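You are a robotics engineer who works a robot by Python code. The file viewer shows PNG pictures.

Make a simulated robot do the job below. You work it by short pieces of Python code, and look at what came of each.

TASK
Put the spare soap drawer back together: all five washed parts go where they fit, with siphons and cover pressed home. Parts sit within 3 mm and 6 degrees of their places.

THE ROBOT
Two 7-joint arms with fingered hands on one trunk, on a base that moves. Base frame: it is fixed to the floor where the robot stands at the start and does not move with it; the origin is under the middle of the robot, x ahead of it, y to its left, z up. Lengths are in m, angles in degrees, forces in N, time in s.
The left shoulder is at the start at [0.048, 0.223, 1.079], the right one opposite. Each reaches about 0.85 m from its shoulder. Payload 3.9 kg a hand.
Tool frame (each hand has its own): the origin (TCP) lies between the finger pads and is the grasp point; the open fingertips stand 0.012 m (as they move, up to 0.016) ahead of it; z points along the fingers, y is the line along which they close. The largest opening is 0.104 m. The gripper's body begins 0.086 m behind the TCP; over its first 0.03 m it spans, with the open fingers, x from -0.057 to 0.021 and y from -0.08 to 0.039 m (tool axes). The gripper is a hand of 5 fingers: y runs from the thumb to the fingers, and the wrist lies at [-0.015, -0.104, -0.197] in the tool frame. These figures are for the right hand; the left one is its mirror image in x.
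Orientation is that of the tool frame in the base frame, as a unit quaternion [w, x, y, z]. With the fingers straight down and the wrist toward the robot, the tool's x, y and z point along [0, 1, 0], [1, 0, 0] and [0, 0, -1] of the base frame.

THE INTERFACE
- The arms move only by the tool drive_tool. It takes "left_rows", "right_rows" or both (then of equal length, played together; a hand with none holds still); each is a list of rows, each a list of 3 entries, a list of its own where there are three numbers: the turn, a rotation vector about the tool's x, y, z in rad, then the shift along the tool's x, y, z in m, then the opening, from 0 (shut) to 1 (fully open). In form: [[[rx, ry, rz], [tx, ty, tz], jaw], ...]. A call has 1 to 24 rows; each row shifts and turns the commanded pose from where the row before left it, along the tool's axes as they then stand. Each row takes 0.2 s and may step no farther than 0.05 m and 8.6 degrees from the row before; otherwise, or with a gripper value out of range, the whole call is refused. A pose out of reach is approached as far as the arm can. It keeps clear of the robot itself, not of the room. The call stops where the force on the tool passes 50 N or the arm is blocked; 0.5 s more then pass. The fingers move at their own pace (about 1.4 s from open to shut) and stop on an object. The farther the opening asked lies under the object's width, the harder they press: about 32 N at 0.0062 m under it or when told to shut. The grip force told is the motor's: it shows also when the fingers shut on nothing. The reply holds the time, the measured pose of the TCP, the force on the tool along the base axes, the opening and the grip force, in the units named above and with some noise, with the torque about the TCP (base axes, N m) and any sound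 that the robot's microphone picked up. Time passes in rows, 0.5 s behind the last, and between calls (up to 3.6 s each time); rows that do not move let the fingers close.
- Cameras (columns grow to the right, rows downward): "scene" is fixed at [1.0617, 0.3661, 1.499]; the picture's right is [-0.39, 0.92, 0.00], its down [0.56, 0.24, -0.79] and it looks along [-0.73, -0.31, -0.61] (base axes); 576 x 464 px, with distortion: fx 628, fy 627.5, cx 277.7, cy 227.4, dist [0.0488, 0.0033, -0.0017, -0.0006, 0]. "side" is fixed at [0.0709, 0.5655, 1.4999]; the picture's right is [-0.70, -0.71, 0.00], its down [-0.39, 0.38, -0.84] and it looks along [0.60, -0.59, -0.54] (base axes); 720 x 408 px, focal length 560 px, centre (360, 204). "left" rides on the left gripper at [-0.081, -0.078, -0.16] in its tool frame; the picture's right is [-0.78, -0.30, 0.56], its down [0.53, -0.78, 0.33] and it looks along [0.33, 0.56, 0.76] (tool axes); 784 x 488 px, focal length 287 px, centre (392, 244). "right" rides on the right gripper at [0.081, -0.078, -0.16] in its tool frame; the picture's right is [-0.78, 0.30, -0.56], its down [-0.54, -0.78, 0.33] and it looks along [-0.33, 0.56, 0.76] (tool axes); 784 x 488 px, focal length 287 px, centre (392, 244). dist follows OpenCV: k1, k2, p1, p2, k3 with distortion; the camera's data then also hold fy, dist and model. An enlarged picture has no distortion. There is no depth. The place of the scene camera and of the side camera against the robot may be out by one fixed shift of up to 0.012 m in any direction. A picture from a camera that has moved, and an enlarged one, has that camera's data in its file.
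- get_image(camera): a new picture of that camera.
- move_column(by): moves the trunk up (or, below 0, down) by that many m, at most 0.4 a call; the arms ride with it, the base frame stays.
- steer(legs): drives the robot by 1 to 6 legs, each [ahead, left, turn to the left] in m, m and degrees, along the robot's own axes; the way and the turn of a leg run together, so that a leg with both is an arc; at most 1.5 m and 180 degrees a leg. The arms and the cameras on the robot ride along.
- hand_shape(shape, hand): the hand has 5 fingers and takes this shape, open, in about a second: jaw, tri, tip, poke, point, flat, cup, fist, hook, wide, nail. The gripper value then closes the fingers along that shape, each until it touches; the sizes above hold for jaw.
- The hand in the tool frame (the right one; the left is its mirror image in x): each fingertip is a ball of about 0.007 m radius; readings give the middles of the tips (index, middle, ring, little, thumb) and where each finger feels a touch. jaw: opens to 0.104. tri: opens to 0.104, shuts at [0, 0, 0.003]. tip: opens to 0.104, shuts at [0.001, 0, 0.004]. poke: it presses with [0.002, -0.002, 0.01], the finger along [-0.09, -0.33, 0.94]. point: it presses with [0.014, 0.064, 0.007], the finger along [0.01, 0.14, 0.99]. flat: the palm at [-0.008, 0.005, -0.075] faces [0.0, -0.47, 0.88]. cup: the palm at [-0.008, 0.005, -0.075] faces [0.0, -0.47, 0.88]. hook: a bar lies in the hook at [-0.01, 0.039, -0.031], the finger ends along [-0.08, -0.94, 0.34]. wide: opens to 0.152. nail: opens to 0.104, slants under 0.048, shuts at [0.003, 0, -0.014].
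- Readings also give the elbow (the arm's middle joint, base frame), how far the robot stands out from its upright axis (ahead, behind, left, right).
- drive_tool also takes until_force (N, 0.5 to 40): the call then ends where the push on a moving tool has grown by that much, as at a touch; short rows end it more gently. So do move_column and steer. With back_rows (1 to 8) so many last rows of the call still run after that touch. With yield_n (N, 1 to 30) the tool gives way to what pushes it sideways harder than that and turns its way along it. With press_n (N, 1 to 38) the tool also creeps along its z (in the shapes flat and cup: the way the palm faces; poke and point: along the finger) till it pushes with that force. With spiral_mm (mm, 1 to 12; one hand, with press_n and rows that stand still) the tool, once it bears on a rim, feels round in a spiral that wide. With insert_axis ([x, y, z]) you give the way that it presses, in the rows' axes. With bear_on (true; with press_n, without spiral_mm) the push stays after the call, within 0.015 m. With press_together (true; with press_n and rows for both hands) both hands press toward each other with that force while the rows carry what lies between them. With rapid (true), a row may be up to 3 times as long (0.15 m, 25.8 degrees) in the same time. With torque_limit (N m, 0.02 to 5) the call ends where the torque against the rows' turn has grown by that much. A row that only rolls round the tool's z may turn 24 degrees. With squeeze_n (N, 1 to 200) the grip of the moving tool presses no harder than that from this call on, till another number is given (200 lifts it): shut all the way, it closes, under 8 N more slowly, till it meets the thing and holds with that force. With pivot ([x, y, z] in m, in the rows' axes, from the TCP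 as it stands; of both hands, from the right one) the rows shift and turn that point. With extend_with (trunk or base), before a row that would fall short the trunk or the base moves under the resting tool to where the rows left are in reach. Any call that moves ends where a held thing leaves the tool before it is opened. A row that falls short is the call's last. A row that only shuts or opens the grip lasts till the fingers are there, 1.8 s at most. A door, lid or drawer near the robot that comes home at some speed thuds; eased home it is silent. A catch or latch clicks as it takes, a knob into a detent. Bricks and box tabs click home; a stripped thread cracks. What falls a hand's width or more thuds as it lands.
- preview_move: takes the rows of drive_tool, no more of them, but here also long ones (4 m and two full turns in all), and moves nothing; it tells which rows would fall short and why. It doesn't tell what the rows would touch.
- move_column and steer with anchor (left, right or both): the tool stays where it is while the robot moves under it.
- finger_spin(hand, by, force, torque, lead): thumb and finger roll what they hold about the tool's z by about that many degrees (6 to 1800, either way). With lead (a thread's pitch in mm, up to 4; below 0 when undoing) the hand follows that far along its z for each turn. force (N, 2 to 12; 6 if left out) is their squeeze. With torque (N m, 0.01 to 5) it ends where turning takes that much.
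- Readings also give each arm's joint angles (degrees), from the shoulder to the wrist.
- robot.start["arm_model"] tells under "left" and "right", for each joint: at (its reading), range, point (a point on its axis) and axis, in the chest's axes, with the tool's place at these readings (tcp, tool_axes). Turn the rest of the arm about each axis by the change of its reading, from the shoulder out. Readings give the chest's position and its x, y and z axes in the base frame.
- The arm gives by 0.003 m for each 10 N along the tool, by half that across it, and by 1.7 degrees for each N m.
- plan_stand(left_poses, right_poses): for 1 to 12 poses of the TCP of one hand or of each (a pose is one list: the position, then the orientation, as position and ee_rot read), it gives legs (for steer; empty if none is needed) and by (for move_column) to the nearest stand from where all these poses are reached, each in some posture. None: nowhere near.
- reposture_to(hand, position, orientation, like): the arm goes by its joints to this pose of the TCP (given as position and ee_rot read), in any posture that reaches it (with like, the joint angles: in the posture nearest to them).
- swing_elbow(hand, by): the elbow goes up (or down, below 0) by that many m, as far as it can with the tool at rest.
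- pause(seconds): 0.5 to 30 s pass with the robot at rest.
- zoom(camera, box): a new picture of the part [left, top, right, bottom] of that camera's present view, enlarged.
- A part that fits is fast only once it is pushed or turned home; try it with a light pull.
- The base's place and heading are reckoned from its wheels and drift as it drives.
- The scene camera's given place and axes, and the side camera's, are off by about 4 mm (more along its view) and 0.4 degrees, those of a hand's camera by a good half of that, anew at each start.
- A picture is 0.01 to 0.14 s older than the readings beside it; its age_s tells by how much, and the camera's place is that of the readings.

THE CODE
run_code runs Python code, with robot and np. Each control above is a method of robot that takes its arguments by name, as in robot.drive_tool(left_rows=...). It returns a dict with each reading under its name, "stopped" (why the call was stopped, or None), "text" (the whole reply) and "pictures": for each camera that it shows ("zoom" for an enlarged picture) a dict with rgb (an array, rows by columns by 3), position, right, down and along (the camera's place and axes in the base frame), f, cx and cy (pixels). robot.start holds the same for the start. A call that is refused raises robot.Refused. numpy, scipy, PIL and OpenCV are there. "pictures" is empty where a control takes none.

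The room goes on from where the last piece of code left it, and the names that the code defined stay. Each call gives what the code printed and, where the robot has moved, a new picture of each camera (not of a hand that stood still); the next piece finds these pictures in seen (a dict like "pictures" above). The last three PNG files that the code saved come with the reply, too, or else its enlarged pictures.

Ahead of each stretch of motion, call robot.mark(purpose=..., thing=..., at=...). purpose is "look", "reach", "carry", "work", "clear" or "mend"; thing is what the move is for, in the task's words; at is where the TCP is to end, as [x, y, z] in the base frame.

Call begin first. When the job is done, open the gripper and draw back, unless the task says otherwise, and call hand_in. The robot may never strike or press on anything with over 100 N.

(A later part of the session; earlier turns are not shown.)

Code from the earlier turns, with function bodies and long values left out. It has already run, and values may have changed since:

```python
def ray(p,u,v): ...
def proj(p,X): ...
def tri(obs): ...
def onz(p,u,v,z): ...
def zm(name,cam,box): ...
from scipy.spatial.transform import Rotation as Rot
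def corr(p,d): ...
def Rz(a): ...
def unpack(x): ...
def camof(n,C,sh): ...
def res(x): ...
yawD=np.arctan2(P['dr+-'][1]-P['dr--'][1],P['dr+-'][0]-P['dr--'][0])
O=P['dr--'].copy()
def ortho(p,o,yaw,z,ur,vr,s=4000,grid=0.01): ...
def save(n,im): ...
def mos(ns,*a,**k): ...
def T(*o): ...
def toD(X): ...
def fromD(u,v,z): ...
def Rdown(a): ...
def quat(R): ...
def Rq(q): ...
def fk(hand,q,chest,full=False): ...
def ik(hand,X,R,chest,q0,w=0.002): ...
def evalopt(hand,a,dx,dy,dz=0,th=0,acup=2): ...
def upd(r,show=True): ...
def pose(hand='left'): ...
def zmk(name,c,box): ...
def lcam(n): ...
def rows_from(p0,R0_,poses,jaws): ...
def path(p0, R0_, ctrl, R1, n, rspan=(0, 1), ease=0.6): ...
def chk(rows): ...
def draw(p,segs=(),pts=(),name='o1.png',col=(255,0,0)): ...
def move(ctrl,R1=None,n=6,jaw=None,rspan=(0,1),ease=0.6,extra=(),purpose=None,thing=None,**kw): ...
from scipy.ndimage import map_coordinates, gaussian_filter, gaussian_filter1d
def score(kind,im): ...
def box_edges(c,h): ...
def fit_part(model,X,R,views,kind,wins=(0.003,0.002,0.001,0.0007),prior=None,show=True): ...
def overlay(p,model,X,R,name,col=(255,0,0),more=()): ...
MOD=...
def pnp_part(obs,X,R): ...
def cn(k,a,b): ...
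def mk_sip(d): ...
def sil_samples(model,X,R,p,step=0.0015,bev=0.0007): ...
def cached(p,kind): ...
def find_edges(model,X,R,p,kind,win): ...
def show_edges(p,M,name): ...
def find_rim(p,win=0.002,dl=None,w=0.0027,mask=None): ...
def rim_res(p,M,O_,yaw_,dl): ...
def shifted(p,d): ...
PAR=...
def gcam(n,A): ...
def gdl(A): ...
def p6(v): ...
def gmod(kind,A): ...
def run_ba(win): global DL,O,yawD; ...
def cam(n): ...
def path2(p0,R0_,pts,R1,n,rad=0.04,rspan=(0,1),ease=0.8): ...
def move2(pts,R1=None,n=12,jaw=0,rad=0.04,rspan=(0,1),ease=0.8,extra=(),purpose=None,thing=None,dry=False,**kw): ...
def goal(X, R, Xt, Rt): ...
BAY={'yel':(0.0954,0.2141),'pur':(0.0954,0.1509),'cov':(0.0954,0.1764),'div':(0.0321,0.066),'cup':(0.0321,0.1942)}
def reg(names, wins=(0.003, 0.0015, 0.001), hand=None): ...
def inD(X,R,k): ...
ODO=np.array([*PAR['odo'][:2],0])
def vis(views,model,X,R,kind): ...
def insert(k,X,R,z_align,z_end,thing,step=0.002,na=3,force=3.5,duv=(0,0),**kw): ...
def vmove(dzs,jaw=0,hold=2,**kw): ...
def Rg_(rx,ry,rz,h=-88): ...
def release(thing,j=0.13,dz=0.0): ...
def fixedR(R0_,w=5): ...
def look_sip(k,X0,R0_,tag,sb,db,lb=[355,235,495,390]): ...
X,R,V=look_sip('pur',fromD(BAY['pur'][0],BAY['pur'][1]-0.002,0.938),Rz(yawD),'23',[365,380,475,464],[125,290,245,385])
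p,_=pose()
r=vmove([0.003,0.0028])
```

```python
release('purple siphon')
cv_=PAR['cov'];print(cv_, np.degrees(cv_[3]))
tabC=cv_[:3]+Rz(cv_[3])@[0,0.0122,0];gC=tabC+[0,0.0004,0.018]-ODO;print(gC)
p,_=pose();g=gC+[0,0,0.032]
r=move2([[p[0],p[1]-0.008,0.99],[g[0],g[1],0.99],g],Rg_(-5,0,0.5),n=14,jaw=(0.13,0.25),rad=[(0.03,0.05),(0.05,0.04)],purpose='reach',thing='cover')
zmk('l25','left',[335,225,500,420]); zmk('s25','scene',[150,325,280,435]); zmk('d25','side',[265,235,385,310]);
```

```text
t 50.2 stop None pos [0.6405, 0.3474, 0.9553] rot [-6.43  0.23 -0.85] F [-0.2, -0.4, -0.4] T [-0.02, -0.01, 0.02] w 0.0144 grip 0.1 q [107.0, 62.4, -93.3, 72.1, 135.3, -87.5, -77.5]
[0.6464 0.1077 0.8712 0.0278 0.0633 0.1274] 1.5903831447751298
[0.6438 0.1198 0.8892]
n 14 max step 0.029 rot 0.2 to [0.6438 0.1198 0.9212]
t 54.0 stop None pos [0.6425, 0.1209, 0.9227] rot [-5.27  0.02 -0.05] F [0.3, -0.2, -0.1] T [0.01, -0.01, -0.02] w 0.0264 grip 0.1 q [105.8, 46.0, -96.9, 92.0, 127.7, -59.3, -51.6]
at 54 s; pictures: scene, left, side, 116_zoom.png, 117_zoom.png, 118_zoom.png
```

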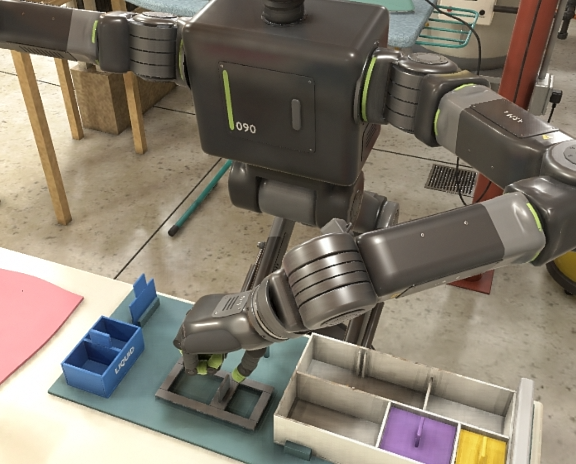

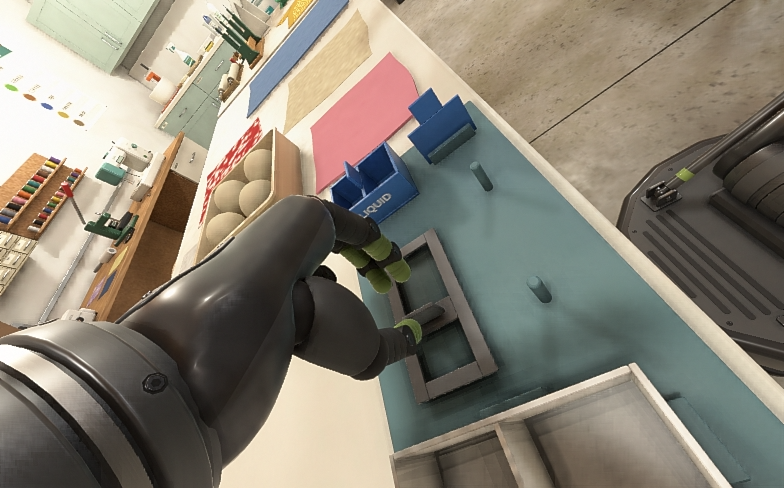

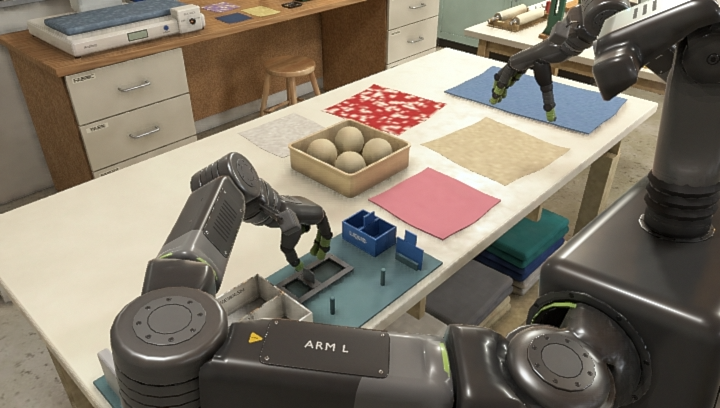

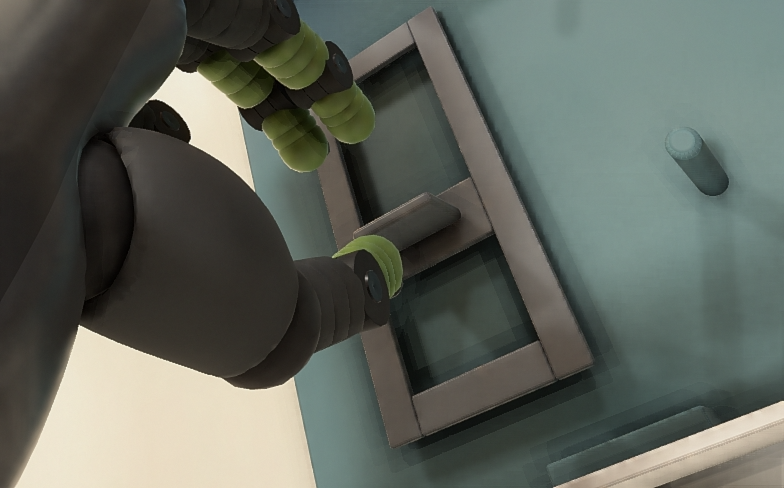

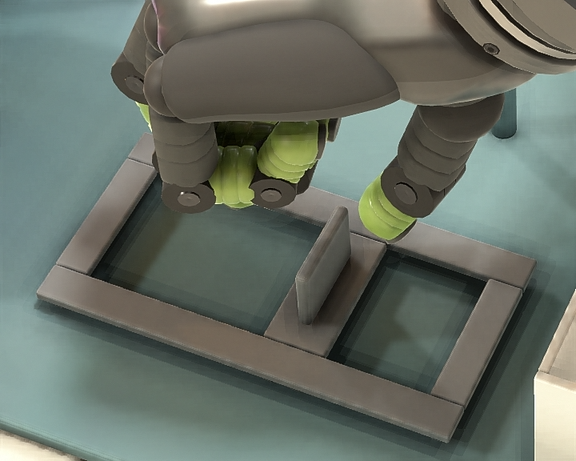

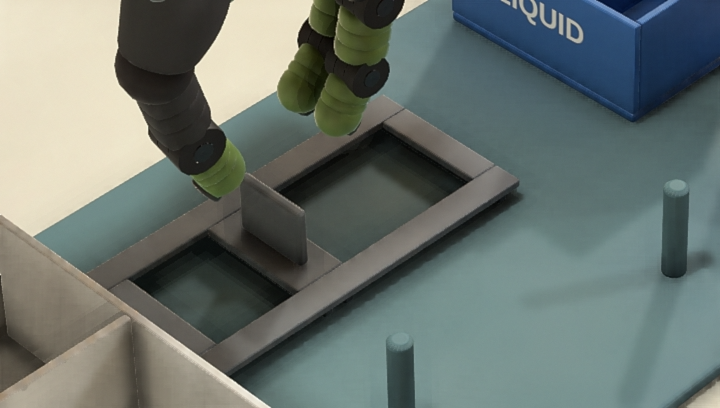

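```python
MOD['cov']=[('box',[0,0,-0.0015],[0.032,0.0641,0.0015])]
def find_any(model,X,R,p,win):
    F=cached(p,'f');H,W=F.shape[:2];res_=[]
    for q,t,nn,tag in sil_samples(model,X,R,p,step=0.002):
        a=proj(p,np.array([X+R@q,X+R@(q+0.001*t),X+R@(q+0.001*nn)]))
        tt=a[1]-a[0];tt/=np.linalg.norm(tt);m=np.array([-tt[1],tt[0]]);sc=(a[2]-a[0])@m;m*=np.sign(sc);sc=abs(sc)
        w=max(win*1000*sc,2)+2;ds=np.arange(-w,w,0.25);pts=a[0]+ds[:,None]*m
        if pts.min()<5 or pts[:,0].max()>W-6 or pts[:,1].max()>H-6: continue
        PP=pts[None]+np.arange(-4,4.1,1)[:,None,None]*tt
        ch=np.stack([map_coordinates(F[...,c],[PP[...,1],PP[...,0]],order=1).mean(0) for c in range(3)])
        gg=gaussian_filter1d(np.sqrt(ch+10),2.5,axis=1,order=1,mode='nearest')*4;g=np.linalg.norm(gg,axis=0)
        pk=[i for i in range(6,len(ds)-6) if g[i]>=g[i-1] and g[i]>g[i+1] and g[i]>0.35]
        if not pk: continue
        i=max(pk,key=lambda i:g[i]*np.exp(-0.5*(ds[i]/w)**2));k=g[i-4:i+5]**3
        res_.append((q,a[0]+(k*ds[i-4:i+5]).sum()/k.sum()*m,m,sc,tag))
    return res_
find_col=find_edges
def find_edges(model,X,R,p,kind,win): return find_any(model,X,R,p,win) if kind=='any' else find_col(model,X,R,p,kind,win)
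Xc,Rc=fit_part(MOD['cov'],cv_[:3],Rz(cv_[3]),[cam(n) for n in('s5','r3','l5','d25','l9')],'any',wins=(0.001,0.0007))
l_=cam('l25')
Xl,Rl=pnp_part([(l_,cn('cov',-1,-1),432,8),(l_,cn('cov',-1,1),593,362),(l_,cn('cov',1,1),390,445)],Xc,Rc)
Xl,Rl=fit_part(MOD['cov'],Xl,Rc,[l_],'any',wins=(0.002,0.001),prior=fixedR(Rc))
print('seen by hand minus world',(Xl-Xc)*1000)
vis([l_],MOD['cov'],Xl,Rl,'any');overlay(cam('s25'),MOD['cov'],Xc,Rc,'o2.png');
```

```text
fit [0.6465 0.1076 0.8718] rot [ 0.06 -0.06  1.53] n [185, 186, 186, 149, 186] med mm 0.101
pnp [0.6474 0.1076 0.8702] [-0.28 -2.01  1.38] [ 0. -0. -0. -0.  0.  0.]
fit [0.6477 0.1083 0.8714] rot [-0.49 -0.04  1.44] n [158] med mm 0.055
seen by hand minus world [ 1.193   0.6693 -0.4814]
at 54 s; pictures: o1.png, o2.png
```

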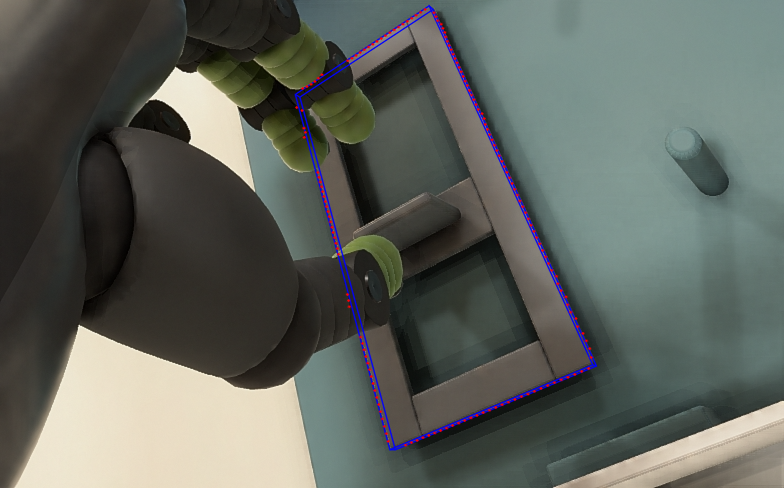

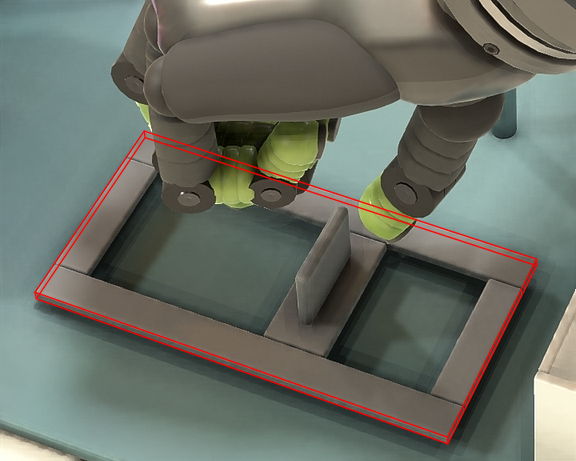

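```python
g=Xl+Rc@[0,0.0122,0]+[0,0.0004,0.018]-ODO
r=move([g+[0,0,0.02],g],n=5,jaw=(0.25,0.15),extra=[0,0],purpose='reach',thing='cover');print(r['left_fingertips'],r['left_touch'],r.get('left_mean force'))
zmk('l26','left',[335,205,510,420]); zmk('s26','scene',[150,335,280,435]); zmk('d26','side',[265,240,375,310]);
```

```text
n 7 max step 0.009 rot 0.0 to [0.645  0.1204 0.8894]
t 56.9 stop None pos [0.6449, 0.1195, 0.8888] rot [-5.39  0.02  0.06] F [0.1, -0.3, -0.1] T [-0.03, 0.03, 0.0] w 0.0071 grip 31.6 q [101.8, 45.7, -97.0, 91.6, 126.0, -56.8, -53.5]
[[-0.0056, 0.0105, 0.0032], [0.0086, 0.0067, 0.002], [0.0247, -0.0068, -0.0629], [0.0357, -0.0067, -0.0685], [-0.0019, -0.0037, -0.0003]] [[-0.0073, 0.0065, 0.0027], [0.0067, 0.0026, 0.0012], None, None, [-0.0011, 0.0005, 0.0012]] [0.14, 0.05, 0.09]
at 57 s; pictures: scene, left, side, 121_zoom.png, 122_zoom.png, 123_zoom.png
```

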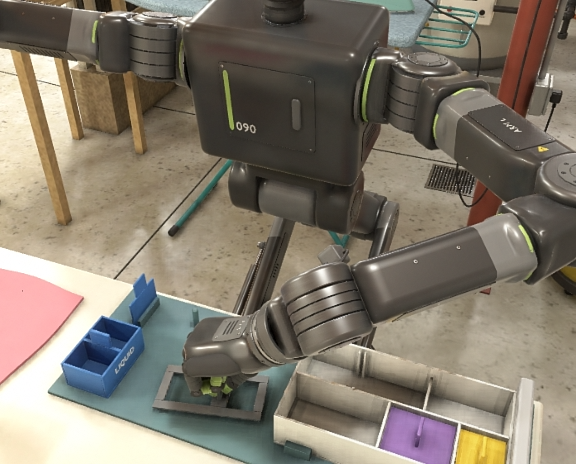

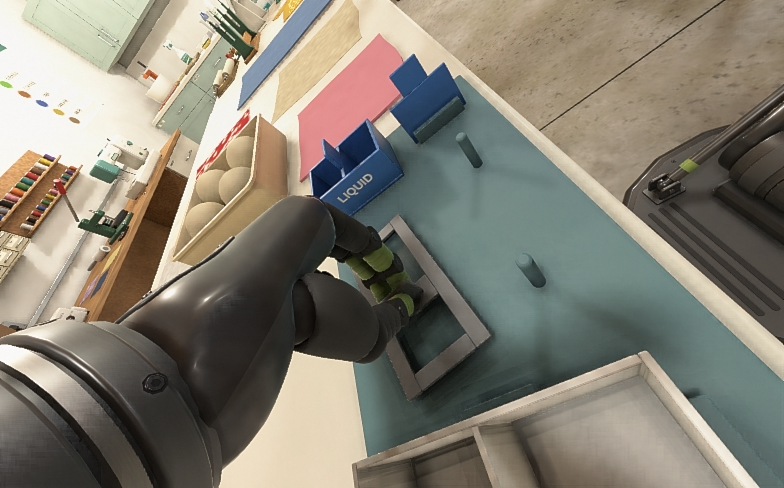

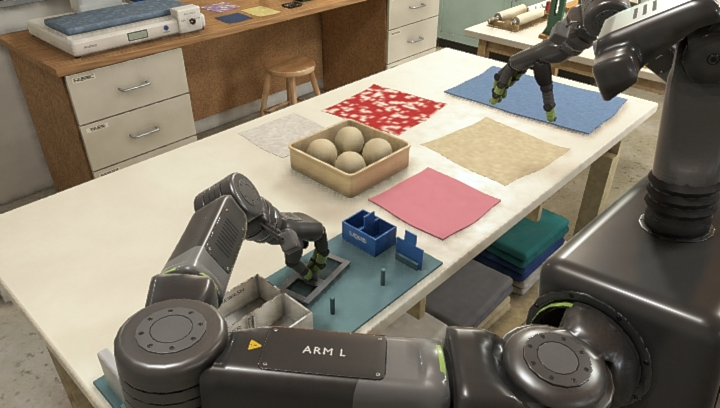

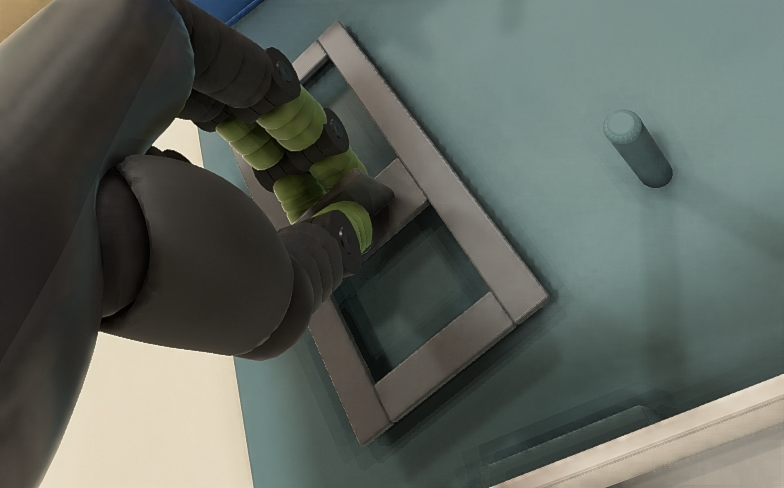

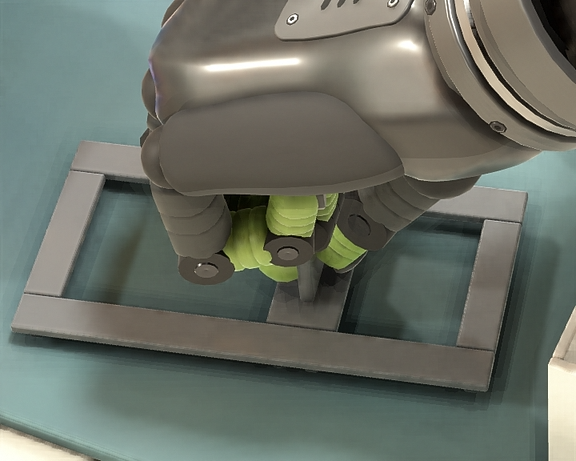

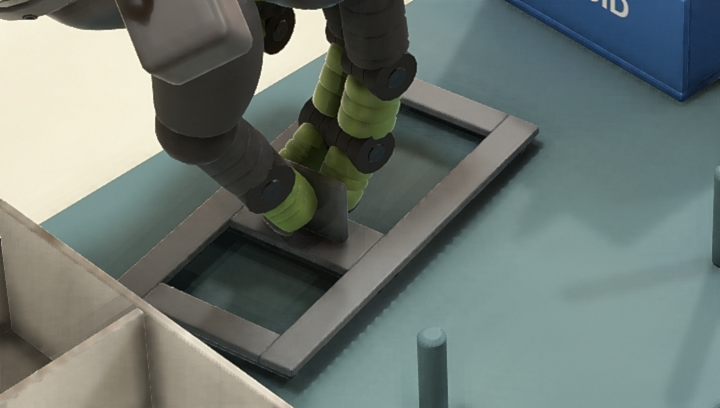

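```python
l_,s_,d_=cam('l26'),cam('s26'),cam('d26')
X,R=pnp_part([(l_,cn('cov',-1,-1),336,21),(l_,cn('cov',-1,1),548,295),(l_,cn('cov',1,1),361,443),(s_,cn('cov',-1,-1),80,142),(s_,cn('cov',-1,1),528,193),(s_,cn('cov',1,1),488,385),(s_,cn('cov',1,-1),11,325),(d_,cn('cov',-1,-1),539,127),(d_,cn('cov',-1,1),291,371)],Xc,Rc)
X,R=fit_part(MOD['cov'],X,R,[l_,s_,d_],'any',wins=(0.001,0.0007));vis([l_,s_,d_],MOD['cov'],X,R,'any')
g,Rg=goal(X,R,fromD(*BAY['cov'],0.944),Rz(yawD));print(g,np.degrees(Rot.from_matrix(Rg@Rdown(-88).T).as_rotvec()))
print('panel top',toD(T(('s4',478,157),('l3',309,437))[0]),toD(T(('d2',150,175),('l3',179,116))[0]))
```

```text
pnp [0.6485 0.1052 0.8723] [ 0.98 -0.55 14.44] [-0.7 -0.5 -1.1 -0.3 -0.   0.5  2.5 -0.5 -0.9  0.3 -1.7 -0.3  1.6  0.1
 -1.7  0.6  1.   0.6]
fit [0.6486 0.1052 0.8725] rot [ 1.08 -0.11 14.2 ] n [153, 147, 152] med mm 0.111
[0.6368 0.388  0.96  ] [ -6.4513   0.6785 -11.9947]
panel top [-0.0115  0.2424  0.0111] [0.1397 0.2431 0.0098]
at 57 s; pictures: o1.png, o2.png, o3.png
```

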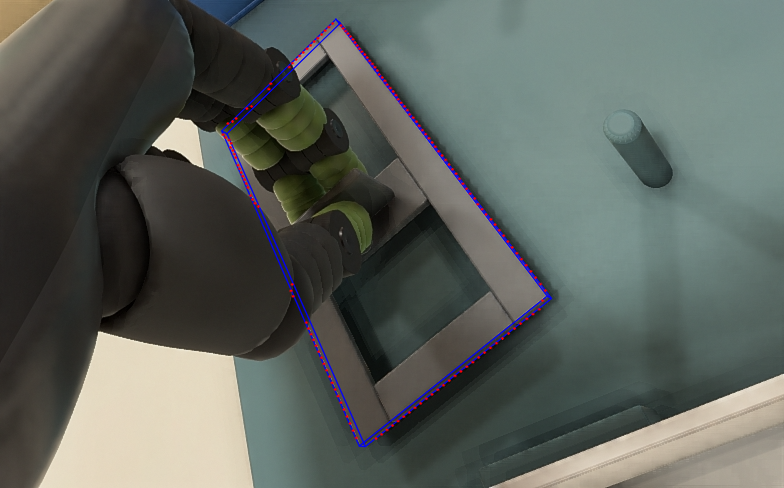

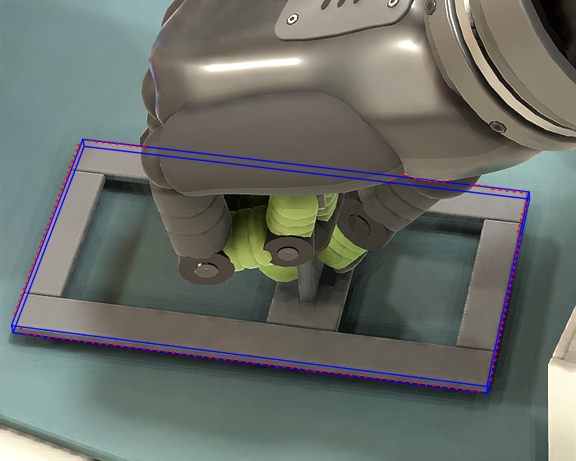

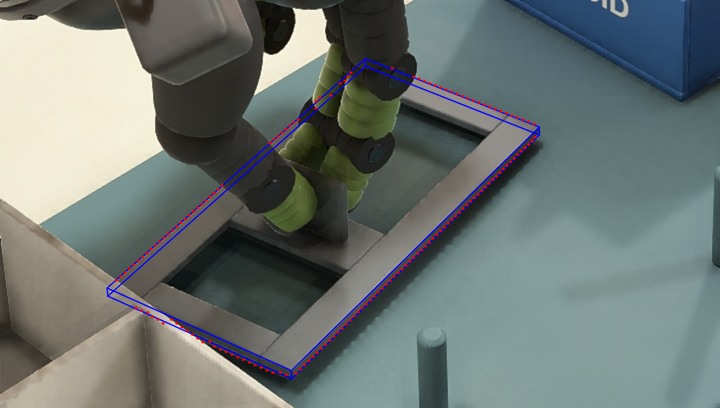

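```python
p,_=pose();g=g-[-0.001,0.003,0]
r=move2([p+[0,0,0.105],[g[0],g[1],p[2]+0.105],g],Rg,n=17,rad=[(0.035,0.05),(0.06,0.03)],rspan=(0.12,0.8),ease=0.7,purpose='carry',thing='cover')
print(r['left_fingertips'],r['left_touch'])
zmk('l27a','left',[335,80,620,400]); zmk('l27b','left',[335,205,510,420]); zmk('s27','scene',[365,375,530,464]); zmk('d27','side',[95,290,235,390]);
```

```text
n 17 max step 0.030 rot 1.4 to [0.6378 0.385  0.96  ]
t 61.5 stop None pos [0.635, 0.3847, 0.9603] rot [ -6.1    0.81 -11.87] F [-0.6, 0.4, 0.1] T [0.04, -0.01, 0.0] w 0.006 grip 32.0 q [106.3, 59.1, -91.3, 61.0, 134.6, -101.2, -90.5]
[[-0.0083, 0.0087, 0.0032], [0.0104, 0.0096, 0.0026], [0.0254, -0.0036, -0.066], [0.0367, -0.0064, -0.0702], [0.0001, -0.0033, 0.0007]] [[-0.0077, 0.0047, 0.0022], [0.0098, 0.005, 0.0017], None, None, [0.0002, 0.0002, 0.002]]
at 62 s; pictures: scene, left, side, 128_zoom.png, 129_zoom.png, 130_zoom.png
```

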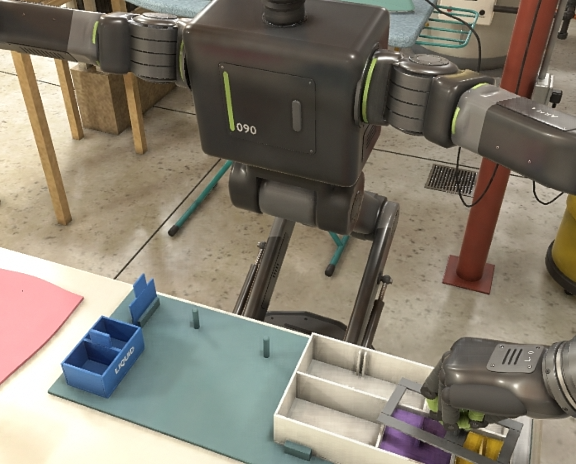

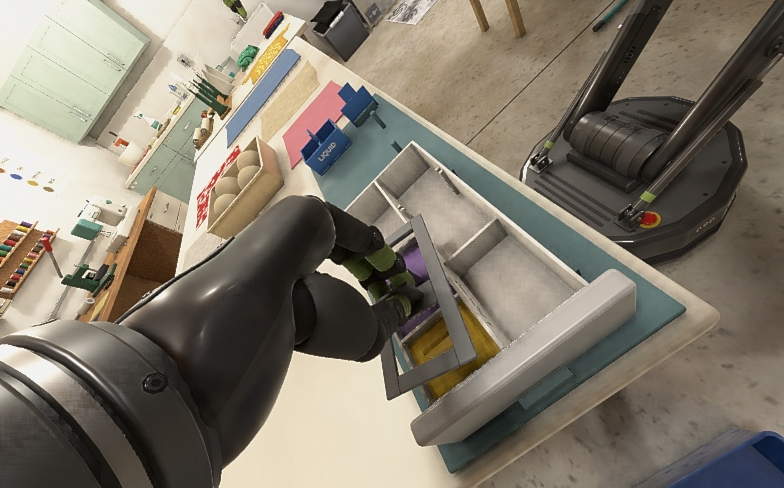

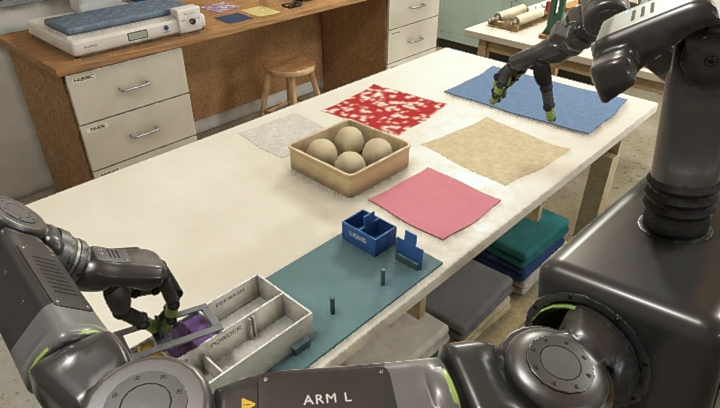

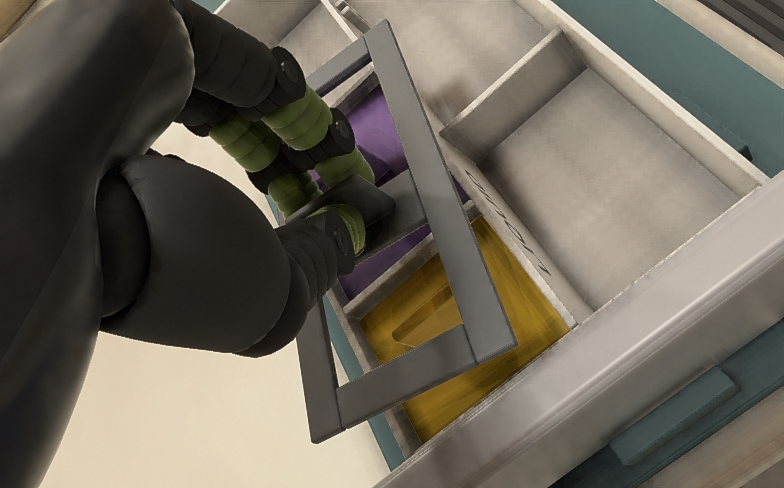

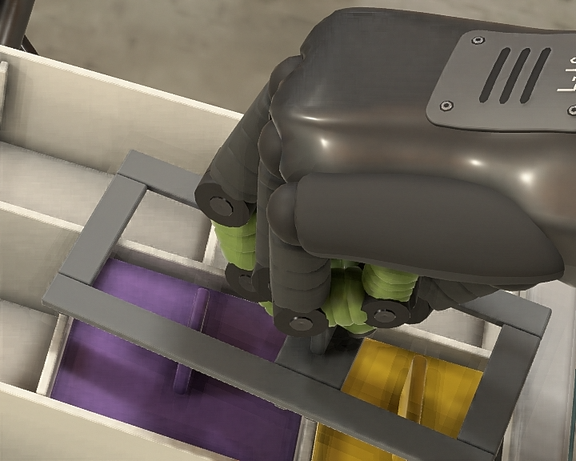

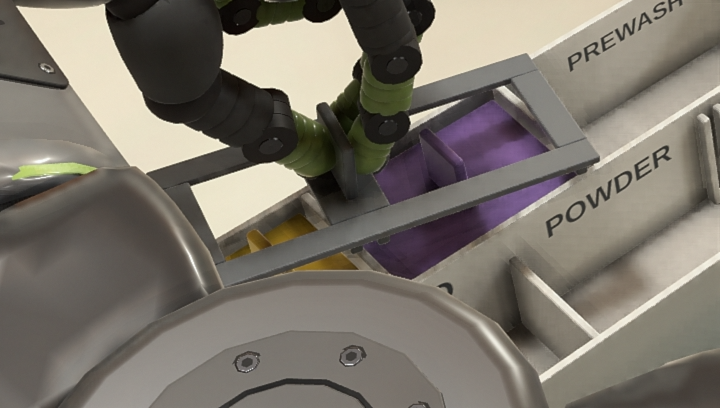

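```python
vl=reg(['l27a','l27b'],wins=(0.004,0.002,0.001));vs=reg(['s27'],wins=(0.0015,0.001));vd=reg(['d27'],wins=(0.0015,0.001));l_,s_,d_=vl[1],vs[0],vd[0]
X,R=pnp_part([(l_,cn('cov',-1,-1),385,20),(l_,cn('cov',-1,1),514,342),(l_,cn('cov',1,1),311,440),(s_,cn('cov',-1,-1),132,150),(s_,cn('cov',-1,1),551,309),(s_,cn('cov',1,-1),42,298),(d_,cn('cov',-1,-1),599,155),(d_,cn('cov',1,-1),526,54)],fromD(*BAY['cov'],0.944),Rz(yawD));inD(X,R,'cov')
X,R=fit_part(MOD['cov'],X,R,[l_,s_,d_],'any',wins=(0.001,0.0007));inD(X,R,'cov');vis([l_,s_,d_],MOD['cov'],X,R,'any')
```

```text
['l27a', 'l27b'] n 190 med 0.06 d mm [-1.4  1.4 -0.6] deg [ 0.03 -0.03 -0.01] ['b', 'c2', 'e', 'f', 'm', 'n']
['s27'] n 62 med 0.08 d mm [-0.3  0.1  0. ] deg [ 0.01  0.04 -0.02] ['c1', 'c2', 'f', 'm', 'n']
['d27'] n 58 med 0.09 d mm [-0.5  0.1 -0. ] deg [-0.02  0.03  0.01] ['c1', 'c2', 'e', 'f', 'm', 'n']
pnp [0.6318 0.3727 0.9431] [ 7.08  0.92 -9.41] [ 0.6 -1.2 -0.4  0.5  0.2  1.4 -1.1 -0.3 -1.3 -0.6  0.3  0.2 -0.3  2.1
 -0.1 -0.8]
  off bay mm [-5.48 -0.57] z 0.9431 rot [  7.06   1.05 -11.53]
fit [0.632  0.3726 0.9432] rot [ 6.88  1.32 -9.4 ] n [151, 128, 142] med mm 0.104
  off bay mm [-5.32 -0.65] z 0.9432 rot [  6.86   1.45 -11.53]
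at 62 s; pictures: o1.png, o2.png, o3.png
```

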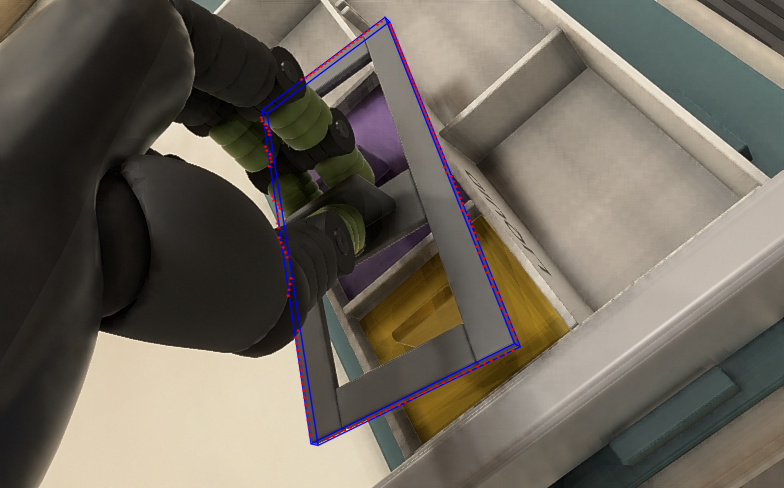

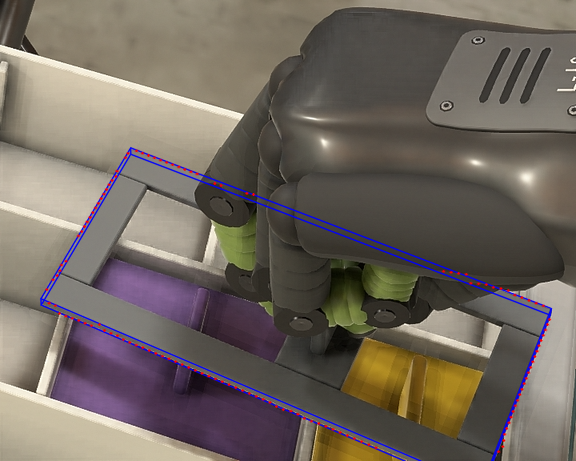

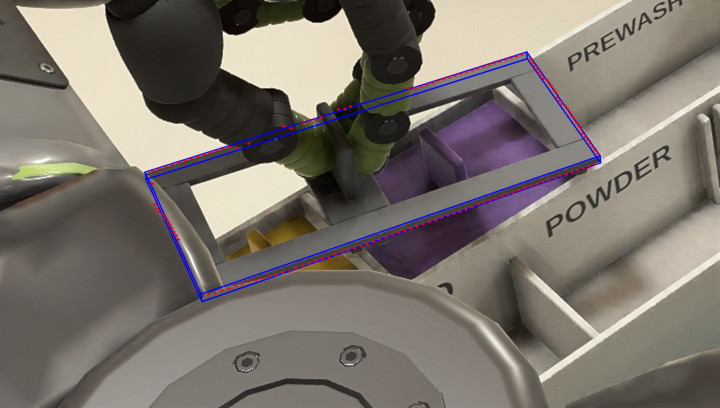

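```python
J,e=tri([(d_,268,141),(l_,340,238)]);print('thumb joint in cover frame',R.T@(J-X),e)
g,Rg=goal(X,R,fromD(BAY['cov'][0],BAY['cov'][1]-0.0003,0.932),Rz(yawD));print(g,np.degrees(Rot.from_matrix(Rg@Rdown(-88).T).as_rotvec()))
p,_=pose()
r=move2([[g[0],g[1],p[2]-0.002],g],Rg,n=7,rad=0.006,rspan=(0,0.65),ease=0.4,purpose='carry',thing='cover')
print(r['left_fingertips'],r['left_touch'])
def look_cov(tag,X0):
    zmk('l%sa'%tag,'left',[335,80,620,420]); zmk('l%sb'%tag,'left',[335,205,510,420]); zmk('s%s'%tag,'scene',[365,380,530,464]); zmk('d%s'%tag,'side',[95,295,235,395]);
    vl=reg(['l%sa'%tag,'l%sb'%tag],wins=(0.004,0.002,0.001));vs=reg(['s%s'%tag],wins=(0.0015,0.001));vd=reg(['d%s'%tag],wins=(0.0015,0.001));V=[vl[1],vs[0],vd[0]]
    X,R=fit_part(MOD['cov'],X0,Rz(yawD),V,'any',wins=(0.002,0.0015,0.001,0.0007));inD(X,R,'cov');vis(V,MOD['cov'],X,R,'any');return X,R,V
X,R,V=look_cov('28',fromD(*BAY['cov'],0.932))
```

```text
thumb joint in cover frame [-0.0103  0.0349  0.0309] [np.float64(0.3), np.float64(0.3)]
[0.6371 0.388  0.9476] [-12.7988  -1.9496  -0.4652]
n 7 max step 0.002 rot 3.5 to [0.6371 0.388  0.9476]
t 63.4 stop None pos [0.6362, 0.3871, 0.948] rot [-12.95  -2.06  -0.38] F [0.5, 0.4, 0.0] T [0.01, -0.05, -0.02] w 0.006 grip 31.3 q [102.9, 65.5, -91.3, 65.5, 140.5, -90.2, -86.9]
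[[-0.0083, 0.0087, 0.0032], [0.0104, 0.0096, 0.0026], [0.0254, -0.0036, -0.066], [0.0367, -0.0064, -0.0702], [0.0001, -0.0033, 0.0007]] [[-0.0076, 0.0049, 0.002], [0.0103, 0.0051, 0.002], None, None, [0.0, 0.0007, 0.0008]]
['l28a', 'l28b'] n 181 med 0.07 d mm [-1.3  2.6  0.1] deg [ 0.02 -0.19 -0.05] ['b', 'c1', 'f', 'm', 'n']
['s28'] n 53 med 0.09 d mm [-0.4  0.1  0. ] deg [ 0.02  0.04 -0.01] ['c1', 'f', 'm', 'n']
['d28'] n 65 med 0.1 d mm [-0.5 -0.   0. ] deg [-0.    0.02 -0.04] ['f', 'm', 'n']
fit [0.6377 0.3743 0.9315] rot [-0.21 -0.24  2.72] n [152, 114, 166] med mm 0.121
  off bay mm [0.46 0.82] z 0.9315 rot [-0.21 -0.24  0.59]
at 63 s; pictures: scene, left, side, o1.png, o2.png, o3.png
```

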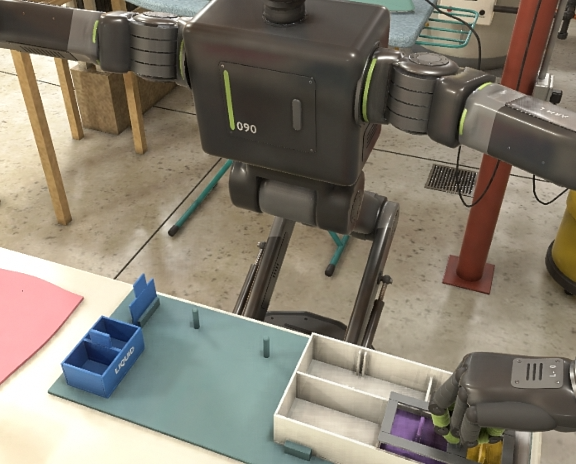

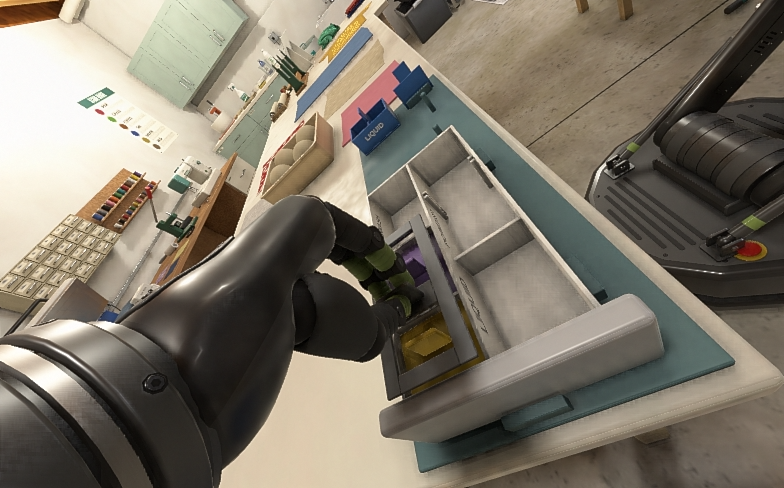

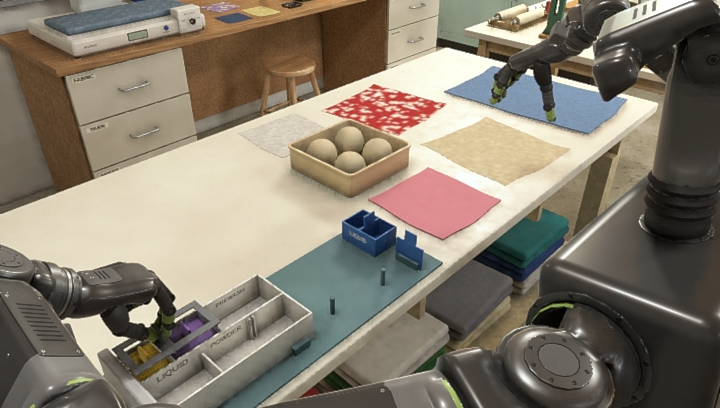

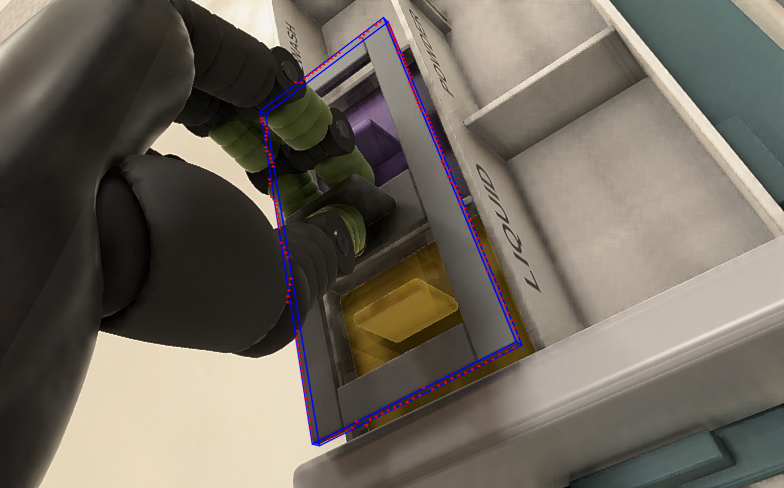

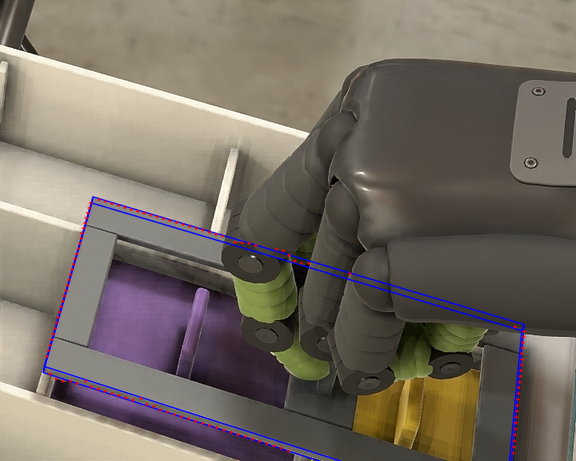

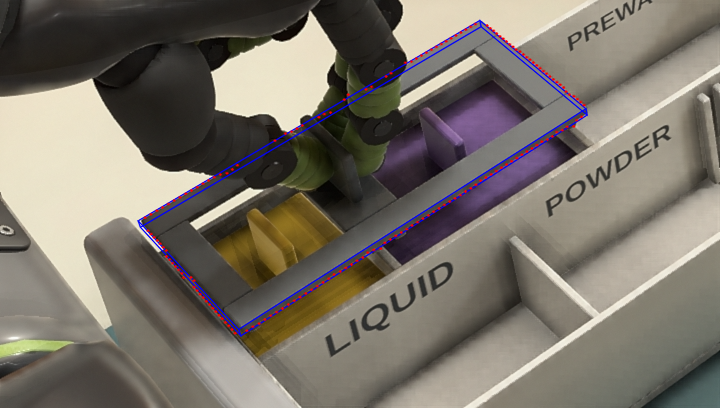

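```python
r=insert('cov',X,R,0.9295,0.9095,'cover',force=5,na=2,step=0.0016,duv=(0,-0.0002));print([l for l in r['text'].split('\n') if l.startswith('heard')])
X,R,V=look_cov('29',fromD(*BAY['cov'],max(0.917,X[2]+r['left_position'][2]-0.948)))
```

```text
n 15 max step 0.002 rot 0.3 [0.636  0.386  0.9261]
t 66.6 stop stopped in row 13 (left hand): the force on the tool changed by as much as was asked; the commanded pose now lies on the row's line, as far along as the tool got pos [0.6376, 0.3863, 0.9337] rot [-12.49  -1.71  -0.84] F [0.1, 1.4, 0.0] T [0.02, 0.02, -0.07] w 0.006 grip 31.7 q [101.1, 65.2, -91.1, 65.5, 139.9, -89.5, -88.0]
part z about 0.9171627140427718
['heard: snap']
['l29a', 'l29b'] n 180 med 0.13 d mm [-1.3  4.3  3.6] deg [ 0.79  0.07 -0.11] ['b', 'e', 'f', 'm', 'n']
['s29'] n 46 med 0.06 d mm [-0.3 -0.   0. ] deg [0.   0.04 0.  ] ['f', 'm', 'n']
['d29'] n 72 med 0.24 d mm [-0.2  0.   0.1] deg [ 0.07 -0.01 -0.09] ['e', 'f', 'm', 'n']
fit [0.6373 0.3725 0.9173] rot [0.51 0.33 2.35] n [129, 99, 165] med mm 0.141
  off bay mm [-0.05 -0.92] z 0.9173 rot [0.5  0.34 0.22]
at 67 s; pictures: scene, left, side, o1.png, o2.png, o3.png
```

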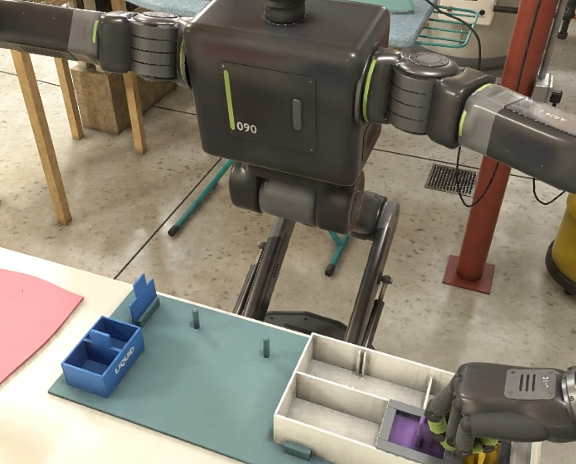

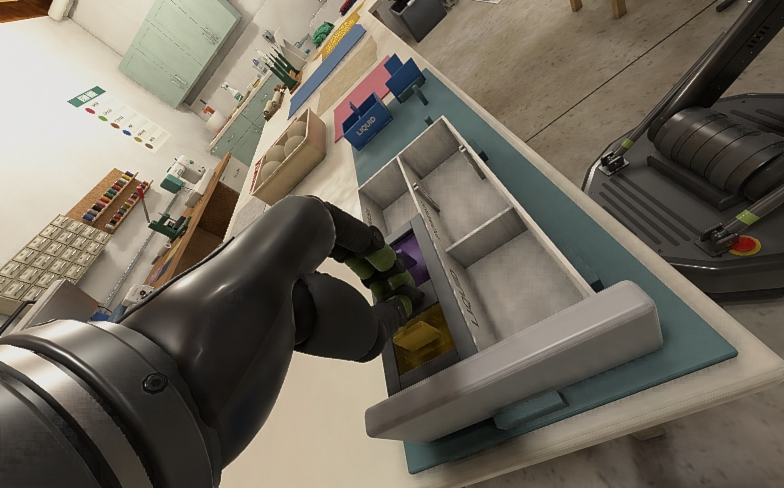

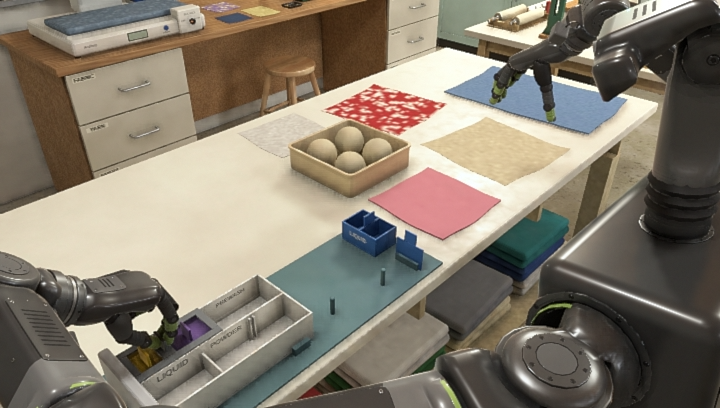

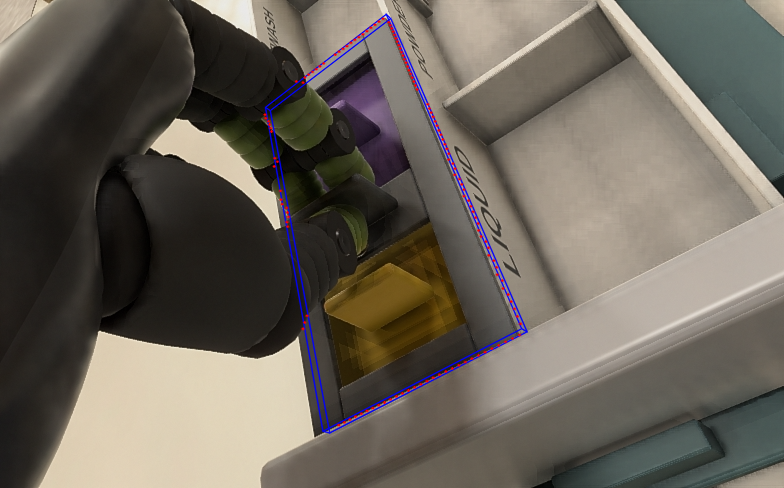

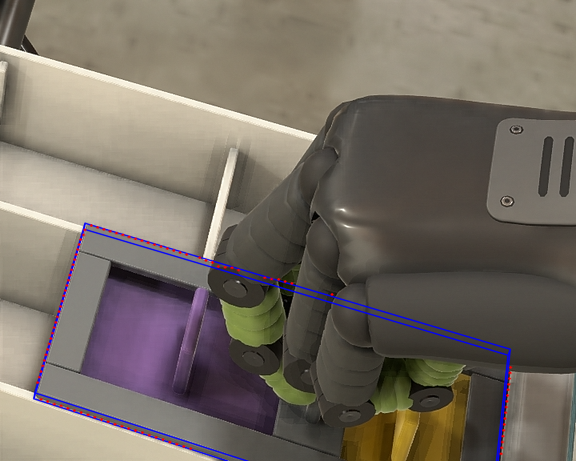

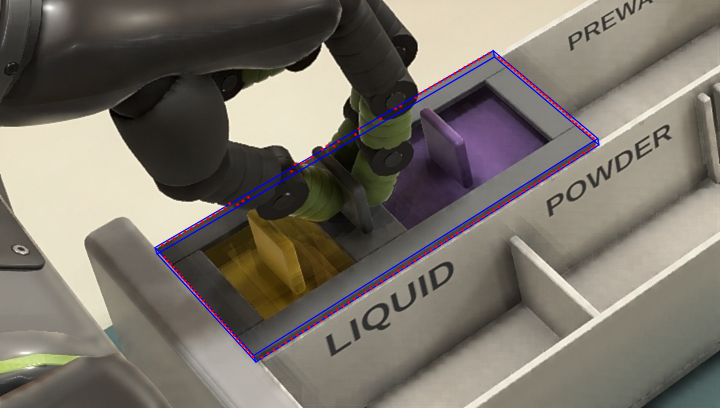

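```python
p,_=pose()
robot.mark(purpose='work',thing='cover',at=[float(a) for a in p])
r=vmove([-0.0025,-0.003]);r=vmove([0.0035,0.003])
print('tab-',T(('s14',98,85),('d9',561,57),('r4',622,349)),'tab+',T(('s14',51,141),('d9',498,26)))
print('sh-',T(('s14',138,108),('d9',595,134)),'sh+',T(('s14',35,233),('d1',439,121)))
print('bottom-',T(('d9',584,246),('r4',531,446),('l17',486,75)))
zmk('l30','left',[375,45,455,115]);zmk('d30','side',[385,222,445,278]);zmk('r30','right',[0,115,100,215]);
```

```text
t 67.6 stop None pos [0.6375, 0.3858, 0.9332] rot [-12.6   -1.94  -0.84] F [-1.2, 4.2, 8.0] T [-0.03, 0.02, -0.09] w 0.0065 grip 32.3 q [100.8, 65.2, -91.0, 65.5, 140.0, -89.3, -88.2]
  mean F [-0.82, 3.17, 7.74] []
t 68.5 stop None pos [0.6373, 0.3858, 0.9339] rot [-12.49  -1.6   -0.96] F [-2.6, 0.7, -1.1] T [0.02, 0.03, -0.07] w 0.0058 grip 32.2 q [100.9, 65.0, -90.8, 65.4, 139.8, -89.8, -87.9]
  mean F [-2.4, 0.91, -0.41] []
tab- (array([ 0.5531, -0.045 ,  0.9295]), [0.4, 0.2, 0.2]) tab+ (array([ 0.5784, -0.0438,  0.9293]), [0.0, 0.0])
sh- (array([ 0.5373, -0.0445,  0.9077]), [0.5, 0.5]) sh+ (array([ 0.5944, -0.0418,  0.9078]), [0.4, 0.4])
bottom- (array([ 0.5384, -0.0435,  0.8616]), [1.6, 0.4, 1.8])
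at 69 s; pictures: scene, side, 148_zoom.png, 149_zoom.png, 150_zoom.png
```

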